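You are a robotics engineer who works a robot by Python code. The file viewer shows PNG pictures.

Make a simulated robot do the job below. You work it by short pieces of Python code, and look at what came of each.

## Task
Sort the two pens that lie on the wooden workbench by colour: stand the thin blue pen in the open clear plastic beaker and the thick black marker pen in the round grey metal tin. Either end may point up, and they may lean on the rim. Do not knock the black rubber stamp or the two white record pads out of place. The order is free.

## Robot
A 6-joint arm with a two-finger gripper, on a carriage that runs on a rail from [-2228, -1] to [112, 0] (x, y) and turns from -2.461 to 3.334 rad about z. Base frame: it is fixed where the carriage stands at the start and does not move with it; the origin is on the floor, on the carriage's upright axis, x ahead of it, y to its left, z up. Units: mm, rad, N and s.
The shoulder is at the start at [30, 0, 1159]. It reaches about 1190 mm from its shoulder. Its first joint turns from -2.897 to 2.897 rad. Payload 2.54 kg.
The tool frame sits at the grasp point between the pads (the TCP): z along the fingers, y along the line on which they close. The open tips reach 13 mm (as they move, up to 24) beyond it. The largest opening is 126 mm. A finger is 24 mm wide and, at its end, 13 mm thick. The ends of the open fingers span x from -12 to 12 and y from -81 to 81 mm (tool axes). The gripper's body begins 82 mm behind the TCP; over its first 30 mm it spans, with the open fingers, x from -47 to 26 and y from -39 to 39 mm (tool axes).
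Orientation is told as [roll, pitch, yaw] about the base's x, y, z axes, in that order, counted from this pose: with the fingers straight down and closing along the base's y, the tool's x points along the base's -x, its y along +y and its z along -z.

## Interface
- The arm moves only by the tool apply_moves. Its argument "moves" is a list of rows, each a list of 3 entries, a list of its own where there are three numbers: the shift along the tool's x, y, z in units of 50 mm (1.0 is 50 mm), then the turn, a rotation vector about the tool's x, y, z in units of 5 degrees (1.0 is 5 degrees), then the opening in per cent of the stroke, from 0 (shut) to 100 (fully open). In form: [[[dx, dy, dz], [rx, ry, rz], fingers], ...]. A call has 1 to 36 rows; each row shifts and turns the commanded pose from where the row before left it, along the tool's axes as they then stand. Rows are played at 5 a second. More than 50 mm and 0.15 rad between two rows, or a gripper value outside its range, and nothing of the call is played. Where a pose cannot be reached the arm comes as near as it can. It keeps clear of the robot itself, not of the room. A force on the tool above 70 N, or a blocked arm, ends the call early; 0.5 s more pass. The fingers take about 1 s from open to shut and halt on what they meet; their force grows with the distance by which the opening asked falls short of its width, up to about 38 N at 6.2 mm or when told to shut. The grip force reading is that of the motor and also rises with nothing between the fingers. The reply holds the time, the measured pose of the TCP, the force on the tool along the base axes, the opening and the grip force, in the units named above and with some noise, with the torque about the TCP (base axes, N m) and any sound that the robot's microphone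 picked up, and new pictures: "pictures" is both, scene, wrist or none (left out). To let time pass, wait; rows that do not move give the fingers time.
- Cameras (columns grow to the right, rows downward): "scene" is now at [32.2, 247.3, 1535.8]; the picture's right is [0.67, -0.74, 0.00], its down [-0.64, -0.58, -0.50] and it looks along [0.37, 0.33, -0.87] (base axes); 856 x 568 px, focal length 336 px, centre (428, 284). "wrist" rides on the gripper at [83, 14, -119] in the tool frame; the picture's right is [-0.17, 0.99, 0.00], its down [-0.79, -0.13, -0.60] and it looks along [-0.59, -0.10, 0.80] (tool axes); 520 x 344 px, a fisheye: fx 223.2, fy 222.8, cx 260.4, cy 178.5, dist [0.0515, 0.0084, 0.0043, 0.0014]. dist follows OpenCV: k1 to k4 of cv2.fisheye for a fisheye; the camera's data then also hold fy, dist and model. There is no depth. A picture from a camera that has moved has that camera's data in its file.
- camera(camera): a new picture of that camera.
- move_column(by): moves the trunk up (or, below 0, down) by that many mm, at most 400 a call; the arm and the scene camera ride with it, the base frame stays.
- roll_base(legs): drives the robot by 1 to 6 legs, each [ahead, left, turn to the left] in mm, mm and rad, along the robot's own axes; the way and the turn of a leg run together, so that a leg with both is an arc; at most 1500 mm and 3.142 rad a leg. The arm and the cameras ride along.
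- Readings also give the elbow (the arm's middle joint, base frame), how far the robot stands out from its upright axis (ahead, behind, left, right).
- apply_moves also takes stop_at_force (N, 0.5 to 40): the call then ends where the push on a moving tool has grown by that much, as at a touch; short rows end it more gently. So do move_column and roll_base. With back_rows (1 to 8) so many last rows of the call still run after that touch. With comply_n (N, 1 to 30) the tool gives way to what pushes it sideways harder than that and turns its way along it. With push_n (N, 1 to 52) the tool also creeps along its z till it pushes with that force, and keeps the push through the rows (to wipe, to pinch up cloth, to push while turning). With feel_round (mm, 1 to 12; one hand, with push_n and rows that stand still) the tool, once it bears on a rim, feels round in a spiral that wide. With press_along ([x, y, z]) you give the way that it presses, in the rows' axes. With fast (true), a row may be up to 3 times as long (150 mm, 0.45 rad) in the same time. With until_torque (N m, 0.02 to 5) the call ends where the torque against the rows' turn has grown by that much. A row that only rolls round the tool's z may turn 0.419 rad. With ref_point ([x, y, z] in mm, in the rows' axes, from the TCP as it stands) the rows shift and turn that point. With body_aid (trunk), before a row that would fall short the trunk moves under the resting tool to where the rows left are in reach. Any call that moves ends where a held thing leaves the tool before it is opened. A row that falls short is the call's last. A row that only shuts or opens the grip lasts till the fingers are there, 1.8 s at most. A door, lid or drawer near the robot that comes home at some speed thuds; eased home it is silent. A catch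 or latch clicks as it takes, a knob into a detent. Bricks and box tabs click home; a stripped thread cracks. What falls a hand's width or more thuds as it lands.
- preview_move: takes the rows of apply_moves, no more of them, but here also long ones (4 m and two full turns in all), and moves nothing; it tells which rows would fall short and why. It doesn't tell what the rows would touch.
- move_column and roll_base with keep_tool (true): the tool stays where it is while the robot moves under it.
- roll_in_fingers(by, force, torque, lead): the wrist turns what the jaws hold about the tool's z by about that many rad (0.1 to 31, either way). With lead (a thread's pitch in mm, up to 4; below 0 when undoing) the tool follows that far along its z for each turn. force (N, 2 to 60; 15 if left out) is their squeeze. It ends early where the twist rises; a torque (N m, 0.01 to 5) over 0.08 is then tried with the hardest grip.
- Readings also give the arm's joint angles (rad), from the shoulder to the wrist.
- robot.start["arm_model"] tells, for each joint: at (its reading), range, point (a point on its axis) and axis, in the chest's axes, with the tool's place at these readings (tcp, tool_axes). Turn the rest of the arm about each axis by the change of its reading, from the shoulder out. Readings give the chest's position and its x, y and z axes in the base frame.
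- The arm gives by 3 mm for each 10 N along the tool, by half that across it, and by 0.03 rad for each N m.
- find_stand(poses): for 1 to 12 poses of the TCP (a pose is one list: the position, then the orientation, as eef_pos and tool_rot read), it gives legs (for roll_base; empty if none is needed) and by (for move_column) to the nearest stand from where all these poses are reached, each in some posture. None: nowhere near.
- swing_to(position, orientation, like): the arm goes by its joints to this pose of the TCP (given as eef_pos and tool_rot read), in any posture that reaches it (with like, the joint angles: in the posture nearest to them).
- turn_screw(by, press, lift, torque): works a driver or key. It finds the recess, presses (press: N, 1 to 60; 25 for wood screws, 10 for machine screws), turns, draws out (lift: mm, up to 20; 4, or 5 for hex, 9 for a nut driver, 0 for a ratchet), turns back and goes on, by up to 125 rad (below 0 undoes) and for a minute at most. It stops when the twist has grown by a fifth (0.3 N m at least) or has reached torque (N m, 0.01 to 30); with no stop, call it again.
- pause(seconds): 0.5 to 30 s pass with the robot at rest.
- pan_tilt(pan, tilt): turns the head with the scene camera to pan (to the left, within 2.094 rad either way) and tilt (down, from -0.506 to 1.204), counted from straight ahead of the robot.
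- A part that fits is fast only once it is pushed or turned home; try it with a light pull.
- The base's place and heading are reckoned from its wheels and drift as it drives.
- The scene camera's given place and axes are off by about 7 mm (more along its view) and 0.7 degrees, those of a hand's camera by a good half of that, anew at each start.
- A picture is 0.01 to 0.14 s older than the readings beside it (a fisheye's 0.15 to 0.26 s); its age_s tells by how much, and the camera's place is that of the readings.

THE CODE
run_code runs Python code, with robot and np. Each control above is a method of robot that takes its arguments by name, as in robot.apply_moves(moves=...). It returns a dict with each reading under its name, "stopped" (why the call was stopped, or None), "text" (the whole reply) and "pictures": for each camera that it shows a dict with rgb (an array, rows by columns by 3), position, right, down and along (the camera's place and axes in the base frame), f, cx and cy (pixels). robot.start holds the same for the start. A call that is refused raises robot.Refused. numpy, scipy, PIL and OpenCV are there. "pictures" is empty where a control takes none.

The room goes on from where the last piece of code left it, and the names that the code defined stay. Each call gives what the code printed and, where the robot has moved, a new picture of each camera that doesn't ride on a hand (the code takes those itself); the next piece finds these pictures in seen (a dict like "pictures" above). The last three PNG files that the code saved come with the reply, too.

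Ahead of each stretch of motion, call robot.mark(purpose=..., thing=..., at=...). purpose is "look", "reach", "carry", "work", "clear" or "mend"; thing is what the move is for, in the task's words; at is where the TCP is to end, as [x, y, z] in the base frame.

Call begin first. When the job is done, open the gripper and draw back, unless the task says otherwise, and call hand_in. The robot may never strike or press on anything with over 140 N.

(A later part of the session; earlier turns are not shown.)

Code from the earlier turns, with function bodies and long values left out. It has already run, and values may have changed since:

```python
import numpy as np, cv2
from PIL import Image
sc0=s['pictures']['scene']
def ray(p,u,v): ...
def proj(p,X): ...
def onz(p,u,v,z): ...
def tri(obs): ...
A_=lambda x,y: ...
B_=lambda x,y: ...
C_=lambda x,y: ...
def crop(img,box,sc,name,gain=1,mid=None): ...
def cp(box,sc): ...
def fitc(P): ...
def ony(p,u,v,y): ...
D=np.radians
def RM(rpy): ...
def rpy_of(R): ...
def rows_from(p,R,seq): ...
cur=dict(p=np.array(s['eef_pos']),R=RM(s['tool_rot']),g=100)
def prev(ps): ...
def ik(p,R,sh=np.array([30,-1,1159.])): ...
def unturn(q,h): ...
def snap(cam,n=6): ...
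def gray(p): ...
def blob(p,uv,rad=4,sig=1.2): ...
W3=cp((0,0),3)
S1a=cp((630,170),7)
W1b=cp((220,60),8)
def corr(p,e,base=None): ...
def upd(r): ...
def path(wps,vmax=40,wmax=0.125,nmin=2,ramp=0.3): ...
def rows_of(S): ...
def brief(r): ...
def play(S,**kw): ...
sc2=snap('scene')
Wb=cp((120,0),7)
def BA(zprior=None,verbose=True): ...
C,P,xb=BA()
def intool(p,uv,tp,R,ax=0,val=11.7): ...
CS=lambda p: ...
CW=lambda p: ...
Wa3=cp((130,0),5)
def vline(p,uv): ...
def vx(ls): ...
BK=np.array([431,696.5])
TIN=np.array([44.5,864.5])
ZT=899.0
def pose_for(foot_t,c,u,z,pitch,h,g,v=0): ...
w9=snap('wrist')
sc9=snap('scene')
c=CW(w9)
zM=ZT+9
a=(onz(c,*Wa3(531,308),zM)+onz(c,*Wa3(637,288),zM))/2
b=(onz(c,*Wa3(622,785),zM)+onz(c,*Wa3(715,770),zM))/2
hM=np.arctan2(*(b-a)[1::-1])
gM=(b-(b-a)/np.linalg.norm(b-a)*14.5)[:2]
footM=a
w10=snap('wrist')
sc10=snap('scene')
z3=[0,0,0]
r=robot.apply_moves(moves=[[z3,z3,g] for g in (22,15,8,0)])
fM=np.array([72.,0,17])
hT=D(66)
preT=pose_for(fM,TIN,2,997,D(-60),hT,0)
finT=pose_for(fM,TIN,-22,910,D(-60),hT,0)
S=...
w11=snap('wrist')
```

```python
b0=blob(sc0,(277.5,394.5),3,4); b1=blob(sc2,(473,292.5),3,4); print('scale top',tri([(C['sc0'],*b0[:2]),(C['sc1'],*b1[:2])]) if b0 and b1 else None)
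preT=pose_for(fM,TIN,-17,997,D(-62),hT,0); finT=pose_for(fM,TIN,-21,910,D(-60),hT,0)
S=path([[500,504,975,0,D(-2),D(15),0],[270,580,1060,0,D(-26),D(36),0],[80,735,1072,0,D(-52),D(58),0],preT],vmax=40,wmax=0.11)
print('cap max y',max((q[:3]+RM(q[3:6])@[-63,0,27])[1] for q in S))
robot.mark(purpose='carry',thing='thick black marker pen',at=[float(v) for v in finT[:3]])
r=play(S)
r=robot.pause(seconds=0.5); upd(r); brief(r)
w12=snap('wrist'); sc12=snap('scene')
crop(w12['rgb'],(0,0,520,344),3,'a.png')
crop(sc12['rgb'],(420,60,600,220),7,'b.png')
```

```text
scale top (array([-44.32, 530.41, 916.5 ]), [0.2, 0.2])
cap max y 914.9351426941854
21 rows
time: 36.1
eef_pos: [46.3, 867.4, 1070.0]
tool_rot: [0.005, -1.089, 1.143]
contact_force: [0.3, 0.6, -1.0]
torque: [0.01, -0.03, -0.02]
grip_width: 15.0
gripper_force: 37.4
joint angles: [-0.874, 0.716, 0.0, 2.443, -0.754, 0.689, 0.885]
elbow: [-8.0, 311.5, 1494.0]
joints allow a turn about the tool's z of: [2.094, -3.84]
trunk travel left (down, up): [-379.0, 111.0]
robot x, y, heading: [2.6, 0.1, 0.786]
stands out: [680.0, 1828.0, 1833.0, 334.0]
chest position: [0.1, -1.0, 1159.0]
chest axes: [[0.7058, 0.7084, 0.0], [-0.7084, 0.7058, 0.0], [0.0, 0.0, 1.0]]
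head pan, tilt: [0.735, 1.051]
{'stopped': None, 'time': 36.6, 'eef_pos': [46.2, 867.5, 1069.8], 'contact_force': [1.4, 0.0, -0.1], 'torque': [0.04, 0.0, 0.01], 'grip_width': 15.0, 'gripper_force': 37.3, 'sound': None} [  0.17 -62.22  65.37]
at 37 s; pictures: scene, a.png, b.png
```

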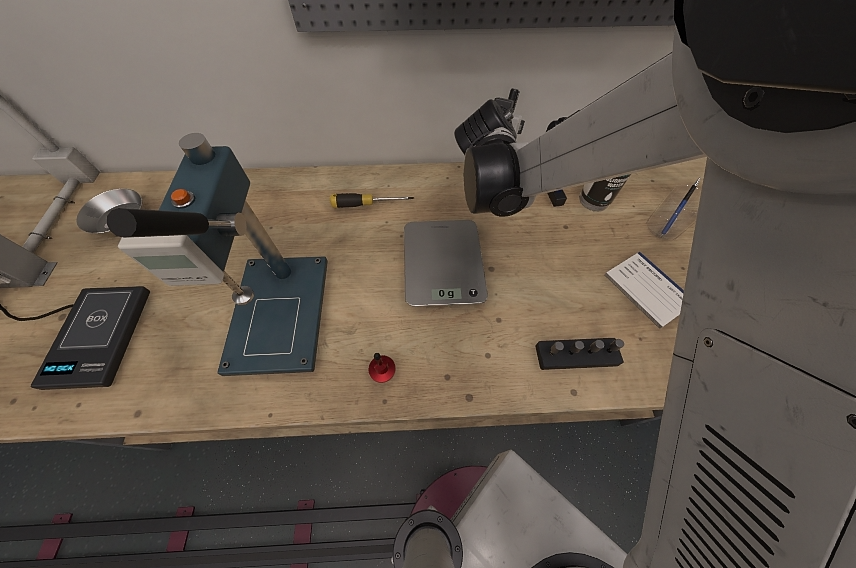

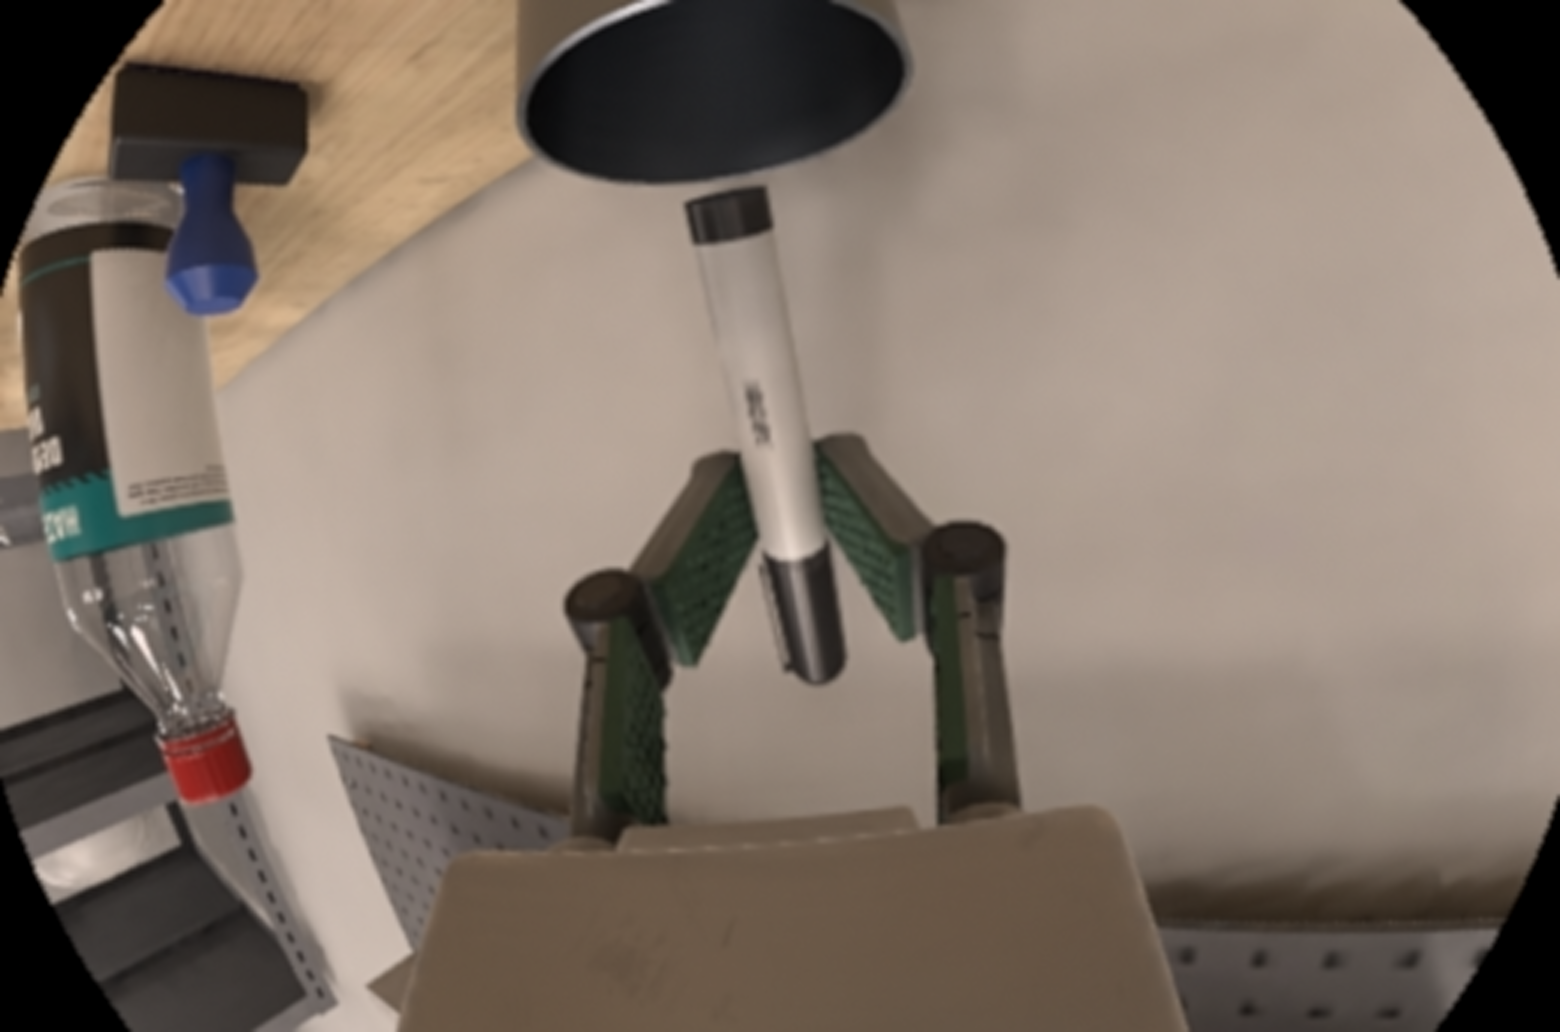

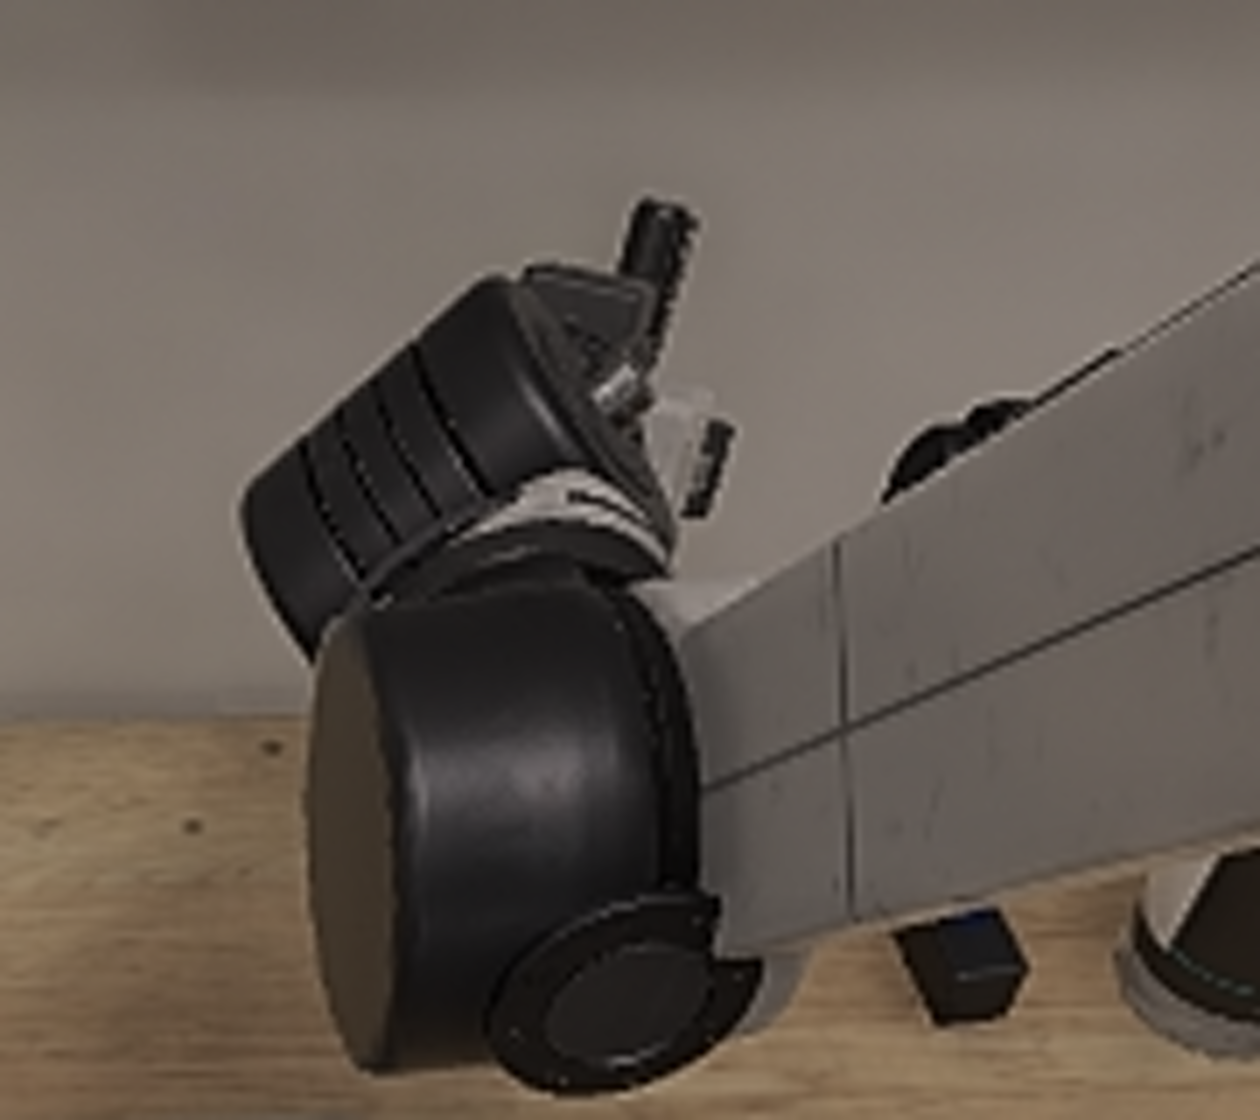

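```python
rim=[(521,115),(533,78),(575,39),(640,8),(865,8),(898,38),(909,68),(892,108),(840,146),(760,173),(660,186),(590,178),(540,152)]
for z in (964,966,968,970,972): print(z,fitc([onz(CW(w12),*W3(*q),z) for q in rim]))
print('foot',cur['p']+cur['R']@fM, intool(CW(w12),W3(725,197),cur['p'],cur['R'],2,17))
print('knob',proj(CW(w12),P['stampknob'])*3+1)
```

```text
964 (array([ 53.44, 875.7 ,  47.44]), np.float64(1.1408471909911029))
966 (array([ 51.55, 872.43,  46.31]), np.float64(1.1136280696838838))
968 (array([ 49.65, 869.16,  45.17]), np.float64(1.0864089501897425))
970 (array([ 47.76, 865.89,  44.04]), np.float64(1.05918983104106))
972 (array([ 45.87, 862.62,  42.91]), np.float64(1.0319707072866109))
foot [ 38.44 850.69 998.17] [71.38 -1.6  17.  ]
knob [205.3  266.46]
at 37 s; pictures: none, as the robot has not moved
```

```python
f=cp((175,215),14)
for z in (899,902,905,908): print(z,[round(np.linalg.norm(onz(C['sc0'],*f(*q),z)[:2]-[44,864.3]),1) for q in [(505,585),(560,530),(650,488)]])
TIN=np.array([47.5,867.])
finT=pose_for(fM,TIN,-21,908,D(-60),hT,0)
r=play(path([finT],vmax=14))
r=robot.pause(seconds=0.5); upd(r); print(r['text']); print('foot',cur['p']+cur['R']@fM)
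w13=snap('wrist'); sc13=snap('scene')
crop(w13['rgb'],(0,0,520,344),3,'a.png')
crop(sc13['rgb'],(430,90,570,220),8,'b.png')
```

```text
899 [np.float64(38.6), np.float64(39.2), np.float64(37.6)]
902 [np.float64(35.8), np.float64(36.1), np.float64(34.6)]
905 [np.float64(32.9), np.float64(32.9), np.float64(31.6)]
908 [np.float64(30.1), np.float64(29.8), np.float64(28.7)]
9 rows
time: 38.8
eef_pos: [48.2, 867.3, 979.0]
tool_rot: [0.002, -1.047, 1.154]
contact_force: [0.2, -0.4, -0.2]
torque: [-0.01, 0.01, 0.0]
grip_width: 15.0
gripper_force: 37.3
joint angles: [-0.867, 0.871, 0.0, 2.58, -0.691, 0.707, 0.829]
elbow: [-9.6, 363.0, 1443.7]
joints allow a turn about the tool's z of: [2.094, -3.84]
trunk travel left (down, up): [-379.0, 111.0]
robot x, y, heading: [2.6, 0.1, 0.786]
stands out: [681.0, 1828.0, 1833.0, 334.0]
chest position: [0.1, -1.0, 1159.0]
chest axes: [[0.7058, 0.7084, 0.0], [-0.7084, 0.7058, 0.0], [0.0, 0.0, 1.0]]
head pan, tilt: [0.735, 1.051]
time: 39.3
eef_pos: [48.3, 867.2, 979.0]
tool_rot: [0.004, -1.046, 1.152]
contact_force: [0.3, 0.0, 0.0]
mean force: [-0.31, -0.08, 0.28]
torque: [-0.01, 0.02, 0.01]
grip_width: 15.0
gripper_force: 37.7
joint angles: [-0.867, 0.871, 0.0, 2.58, -0.691, 0.707, 0.827]
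elbow: [-9.6, 363.0, 1443.7]
trunk travel left (down, up): [-379.0, 111.0]
robot x, y, heading: [2.6, 0.1, 0.786]
stands out: [681.0, 1828.0, 1833.0, 334.0]
chest position: [0.1, -1.0, 1159.0]
chest axes: [[0.7058, 0.7084, 0.0], [-0.7084, 0.7058, 0.0], [0.0, 0.0, 1.0]]
head pan, tilt: [0.735, 1.051]
foot [ 39.55 847.71 908.17]
at 39 s; pictures: scene, a.png, b.png
```

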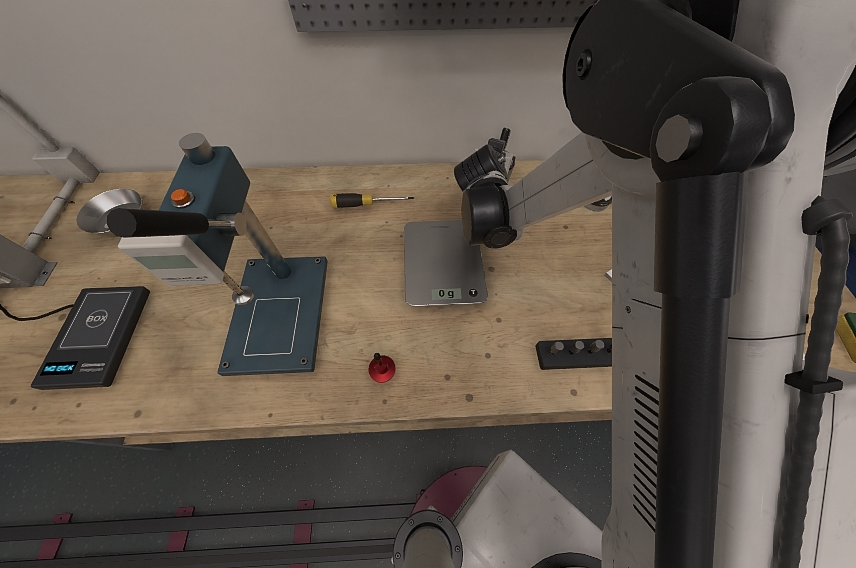

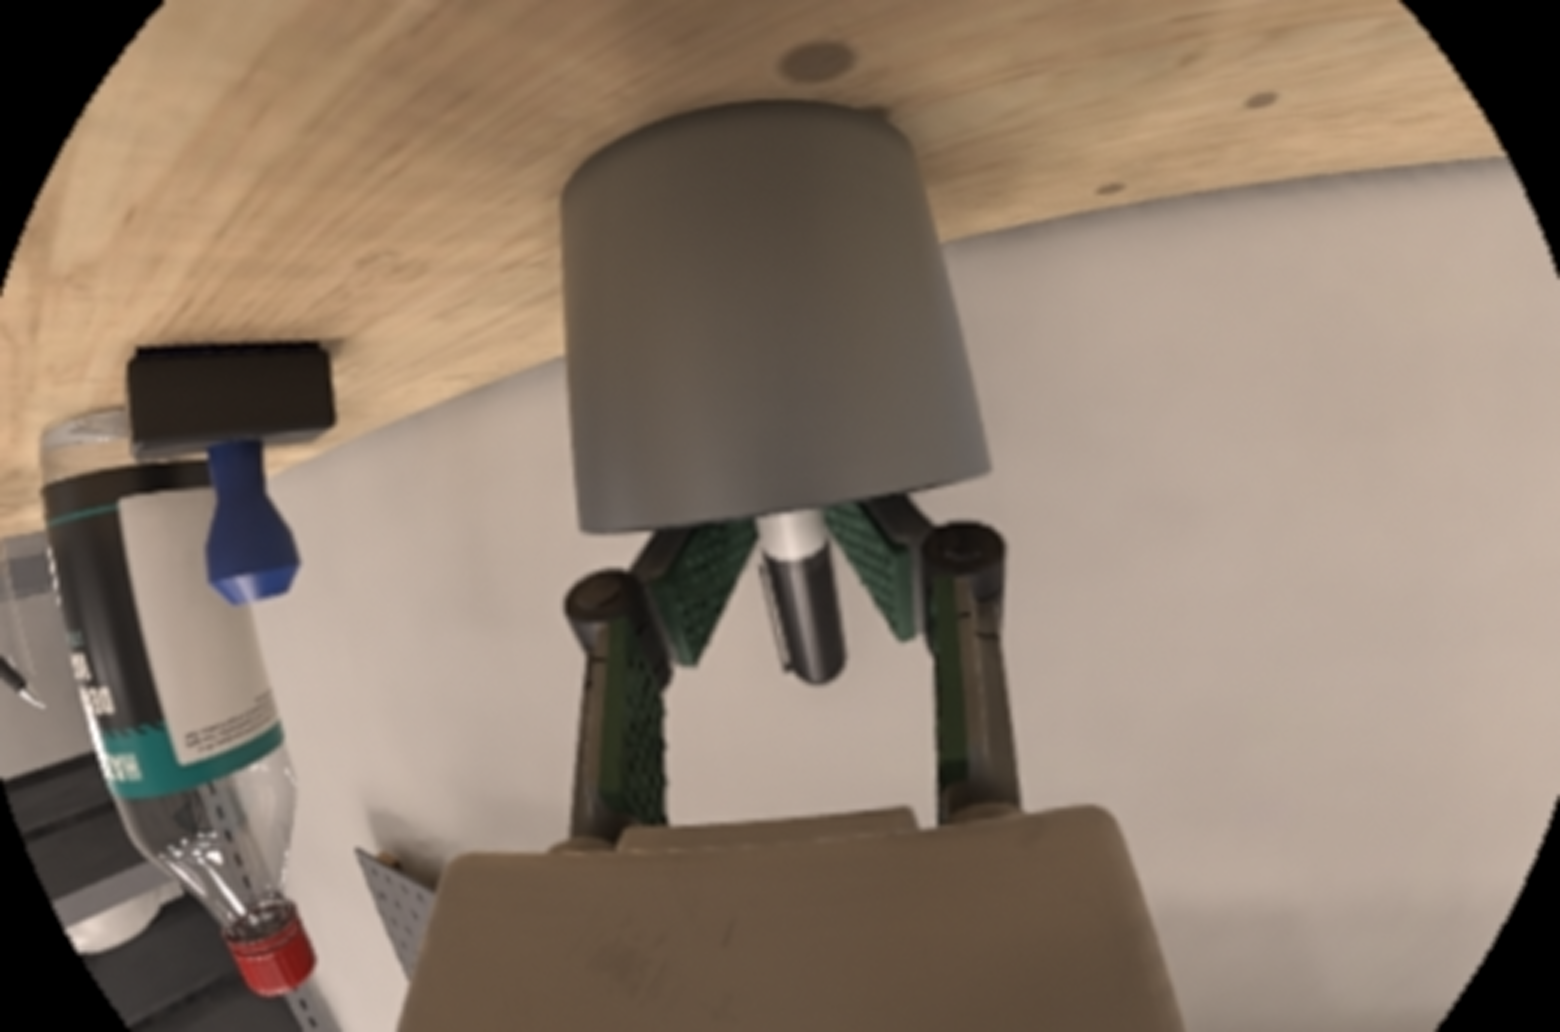

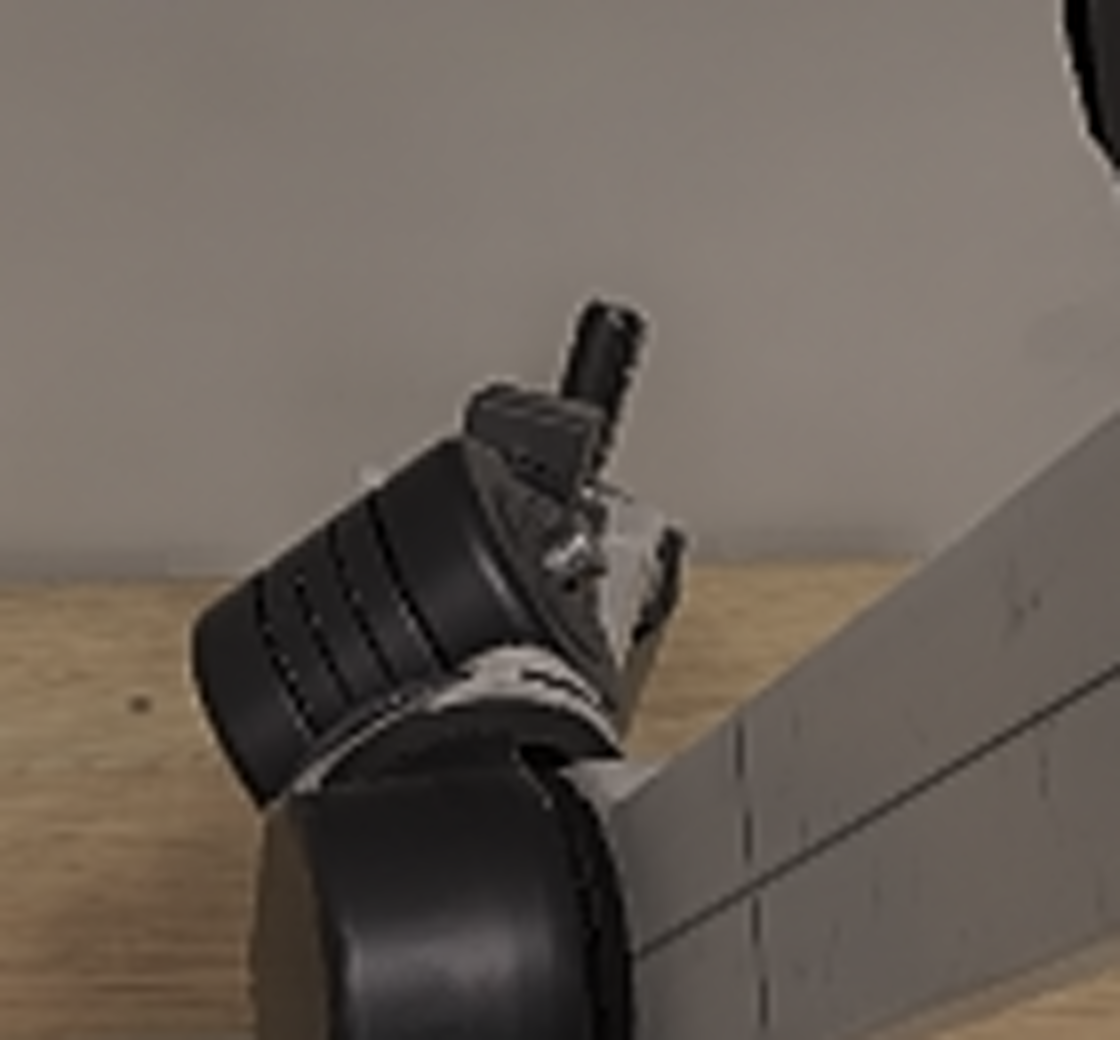

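```python
robot.mark(purpose='clear',thing='thick black marker pen',at=[70,690,1110])
dn=list(map(float,cur['R'].T@np.array([0,0,-1.0])/50))
r=robot.apply_moves(moves=[[dn,z3,0],[dn,z3,15],[z3,z3,22],[z3,z3,22],[z3,z3,22]]); upd(r); cur['g']=22; print(r['text'])
w14=snap('wrist'); sc14=snap('scene')
crop(w14['rgb'],(130,0,390,260),4,'a.png')
crop(sc14['rgb'],(430,90,570,220),8,'b.png')
```

```text
time: 40.6
eef_pos: [48.0, 867.0, 976.7]
tool_rot: [0.004, -1.046, 1.152]
contact_force: [0.1, 0.5, 0.6]
mean force: [0.18, -0.15, 0.28]
torque: [-0.01, 0.0, 0.05]
grip_width: 26.1
gripper_force: 0.1
joint angles: [-0.867, 0.874, 0.0, 2.583, -0.691, 0.707, 0.827]
elbow: [-6.1, 363.6, 1443.0]
joints allow a turn about the tool's z of: [2.094, -3.84]
trunk travel left (down, up): [-379.0, 111.0]
robot x, y, heading: [2.6, 0.1, 0.786]
stands out: [683.0, 1828.0, 1833.0, 334.0]
chest position: [0.1, -1.0, 1159.0]
chest axes: [[0.7058, 0.7084, 0.0], [-0.7084, 0.7058, 0.0], [0.0, 0.0, 1.0]]
head pan, tilt: [0.735, 1.051]
at 41 s; pictures: scene, a.png, b.png
```

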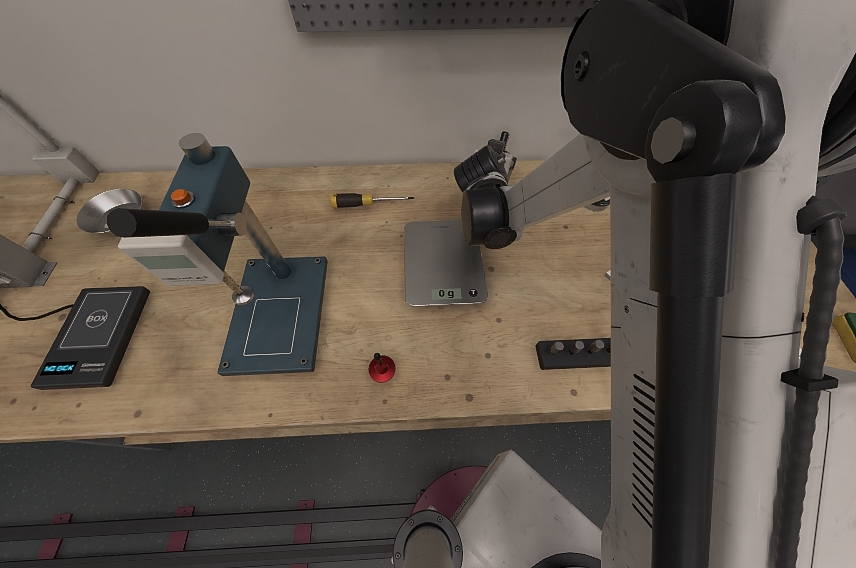

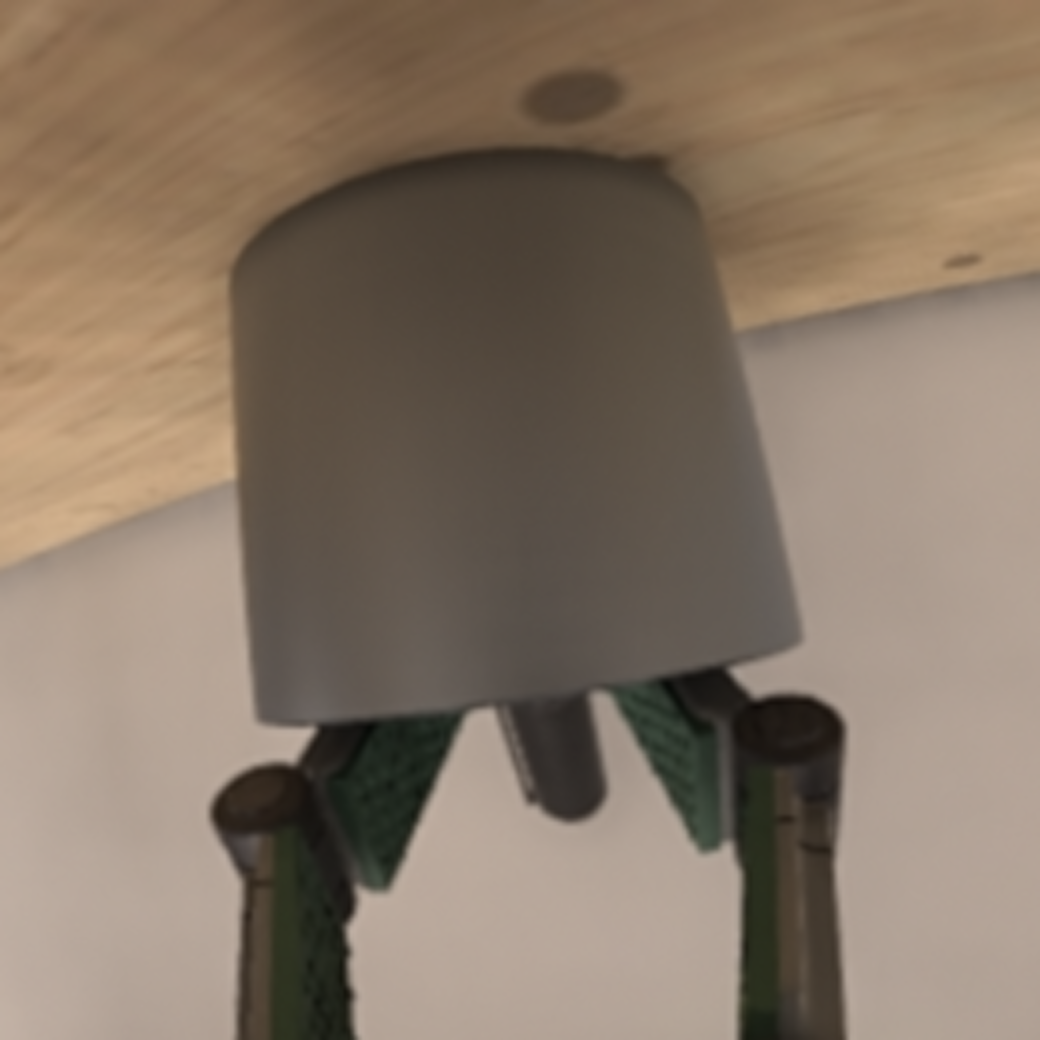

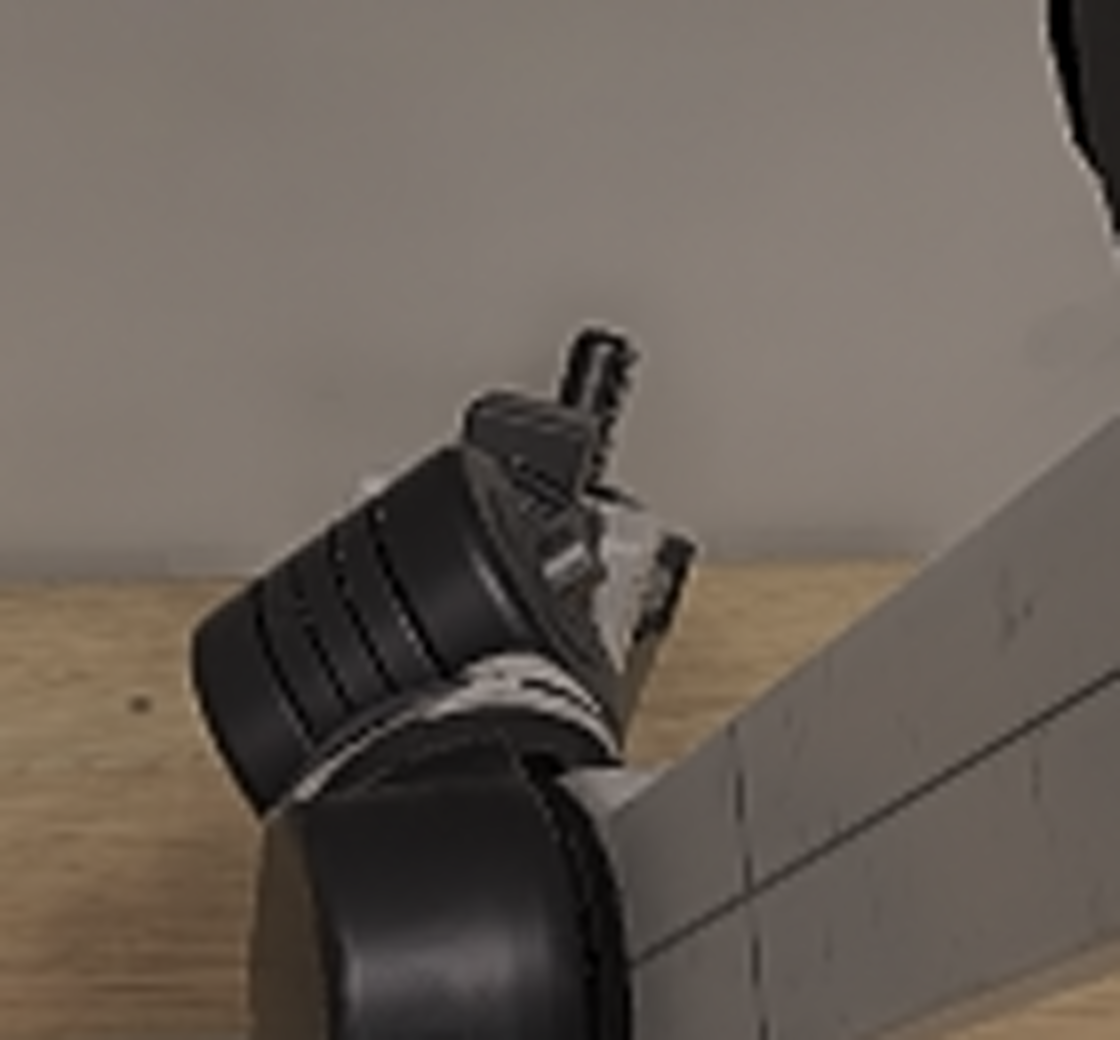

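```python
h_=np.array([np.cos(hT),np.sin(hT),0]); p1=cur['p']-32*h_+[0,0,40]; p2=cur['p']-70*h_+[0,0,75]
robot.mark(purpose='clear',thing='thick black marker pen',at=[110,650,1110])
S=path([[*p1,0,D(-60),hT,22],[*p2,0,D(-59),hT,24],[110,650,1110,0,D(-40),D(66),100]],vmax=28)
print(S[:,[0,1,2,6]])
r=play(S)
r=robot.pause(seconds=1.0); upd(r); brief(r)
w15=snap('wrist'); sc15=snap('scene')
crop(w15['rgb'],(0,0,520,344),3,'a.png')
crop(sc15['rgb'],(450,110,560,210),10,'b.png')
d=np.abs(sc15['rgb']-sc2['rgb']).mean(2); Image.fromarray(np.clip(d*4,0,255).astype(np.uint8)).save('c.png')
```

```text
[[  46.79  864.29  980.97   22.  ]
 [  43.01  855.8   993.5    22.  ]
 [  36.57  841.33 1012.44   22.  ]
 [  28.04  825.44 1031.14   22.35]
 [  20.02  807.81 1048.35   23.6 ]
 [  20.6   785.97 1062.31   26.57]
 [  25.28  763.85 1075.11   32.9 ]
 [  33.69  741.96 1086.27   41.97]
 [  45.51  720.68 1095.32   52.97]
 [  60.16  700.33 1102.09   65.11]
 [  76.99  681.06 1106.65   77.77]
 [  94.46  663.79 1109.13   89.89]
 [ 106.06  653.39 1109.88   97.49]
 [ 110.    650.   1110.    100.  ]]
14 rows
time: 43.9
eef_pos: [109.6, 650.7, 1110.1]
tool_rot: [-0.006, -0.699, 1.155]
contact_force: [0.4, -0.8, -0.1]
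torque: [0.01, 0.01, 0.03]
grip_width: 124.6
gripper_force: 0.1
joint angles: [-0.728, 0.246, 0.0, 2.388, -0.291, 0.927, 0.459]
elbow: [27.8, 131.2, 1591.2]
joints allow a turn about the tool's z of: [2.443, -3.316]
trunk travel left (down, up): [-379.0, 111.0]
robot x, y, heading: [2.6, 0.1, 0.786]
stands out: [583.0, 1828.0, 1833.0, 334.0]
chest position: [0.2, -1.1, 1159.0]
chest axes: [[0.7058, 0.7084, 0.0], [-0.7084, 0.7058, 0.0001], [0.0001, 0.0, 1.0]]
head pan, tilt: [0.735, 1.051]
{'stopped': None, 'time': 44.9, 'eef_pos': [109.5, 650.8, 1109.8], 'contact_force': [-0.3, -0.3, 0.5], 'torque': [-0.03, 0.01, -0.02], 'grip_width': 124.6, 'gripper_force': 0.0, 'sound': None} [ -0.46 -40.05  66.18]
at 45 s; pictures: scene, a.png, b.png, c.png
```

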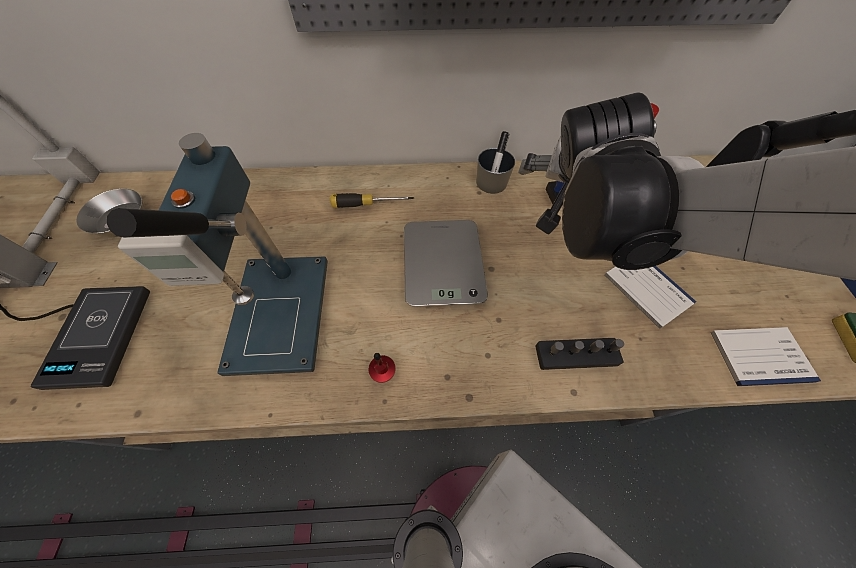

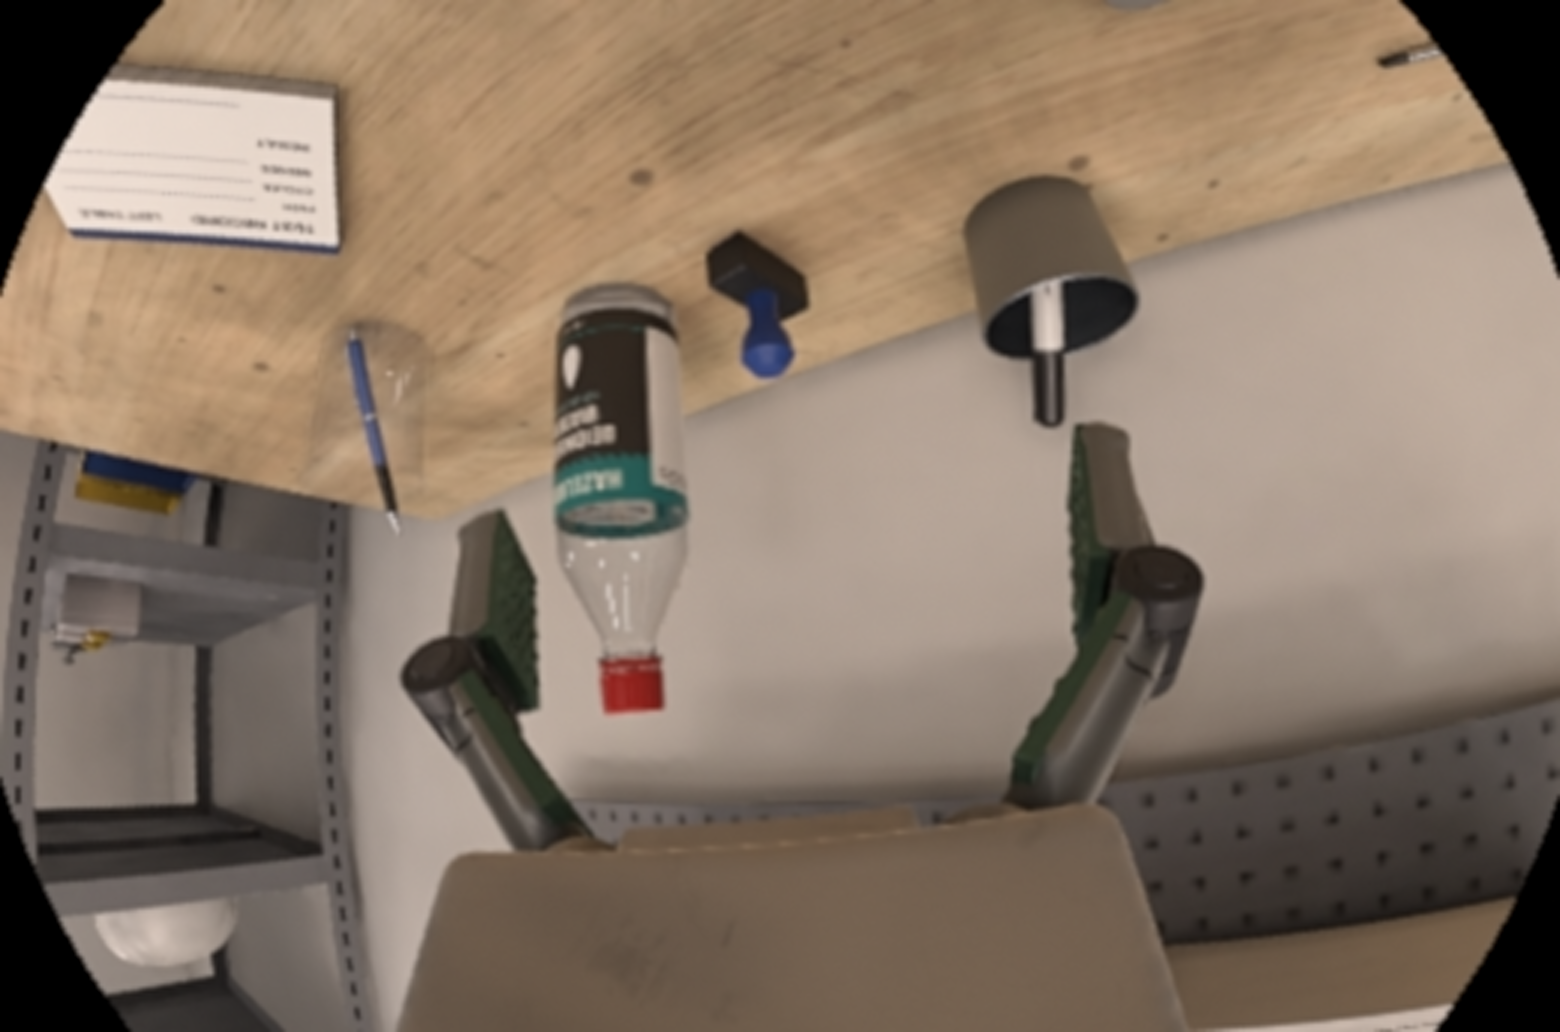

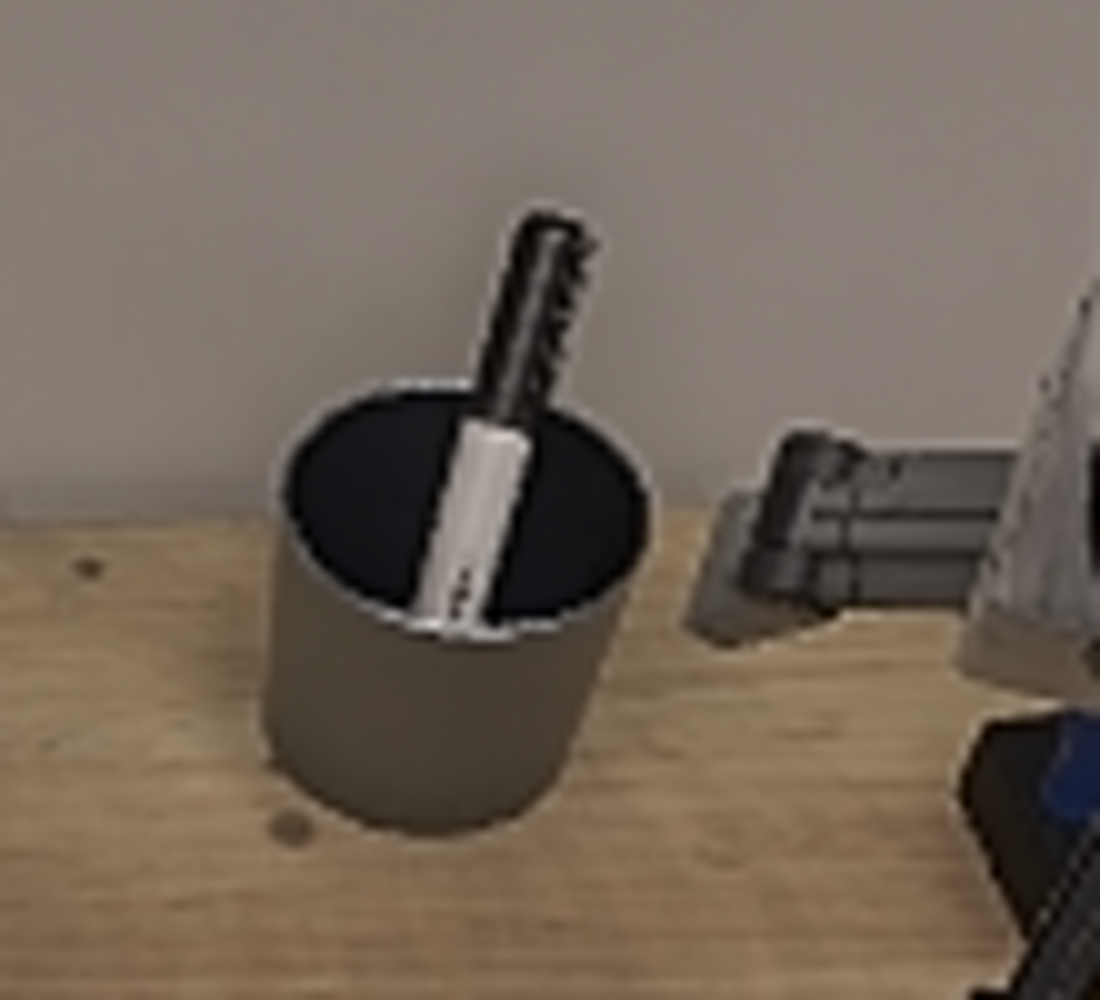

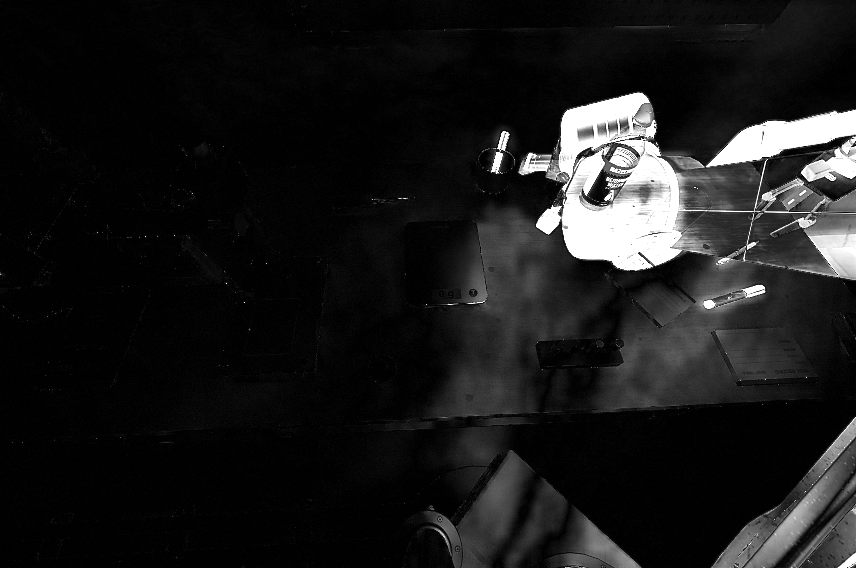

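Request:
hand_in()

```text
Handed in.
```

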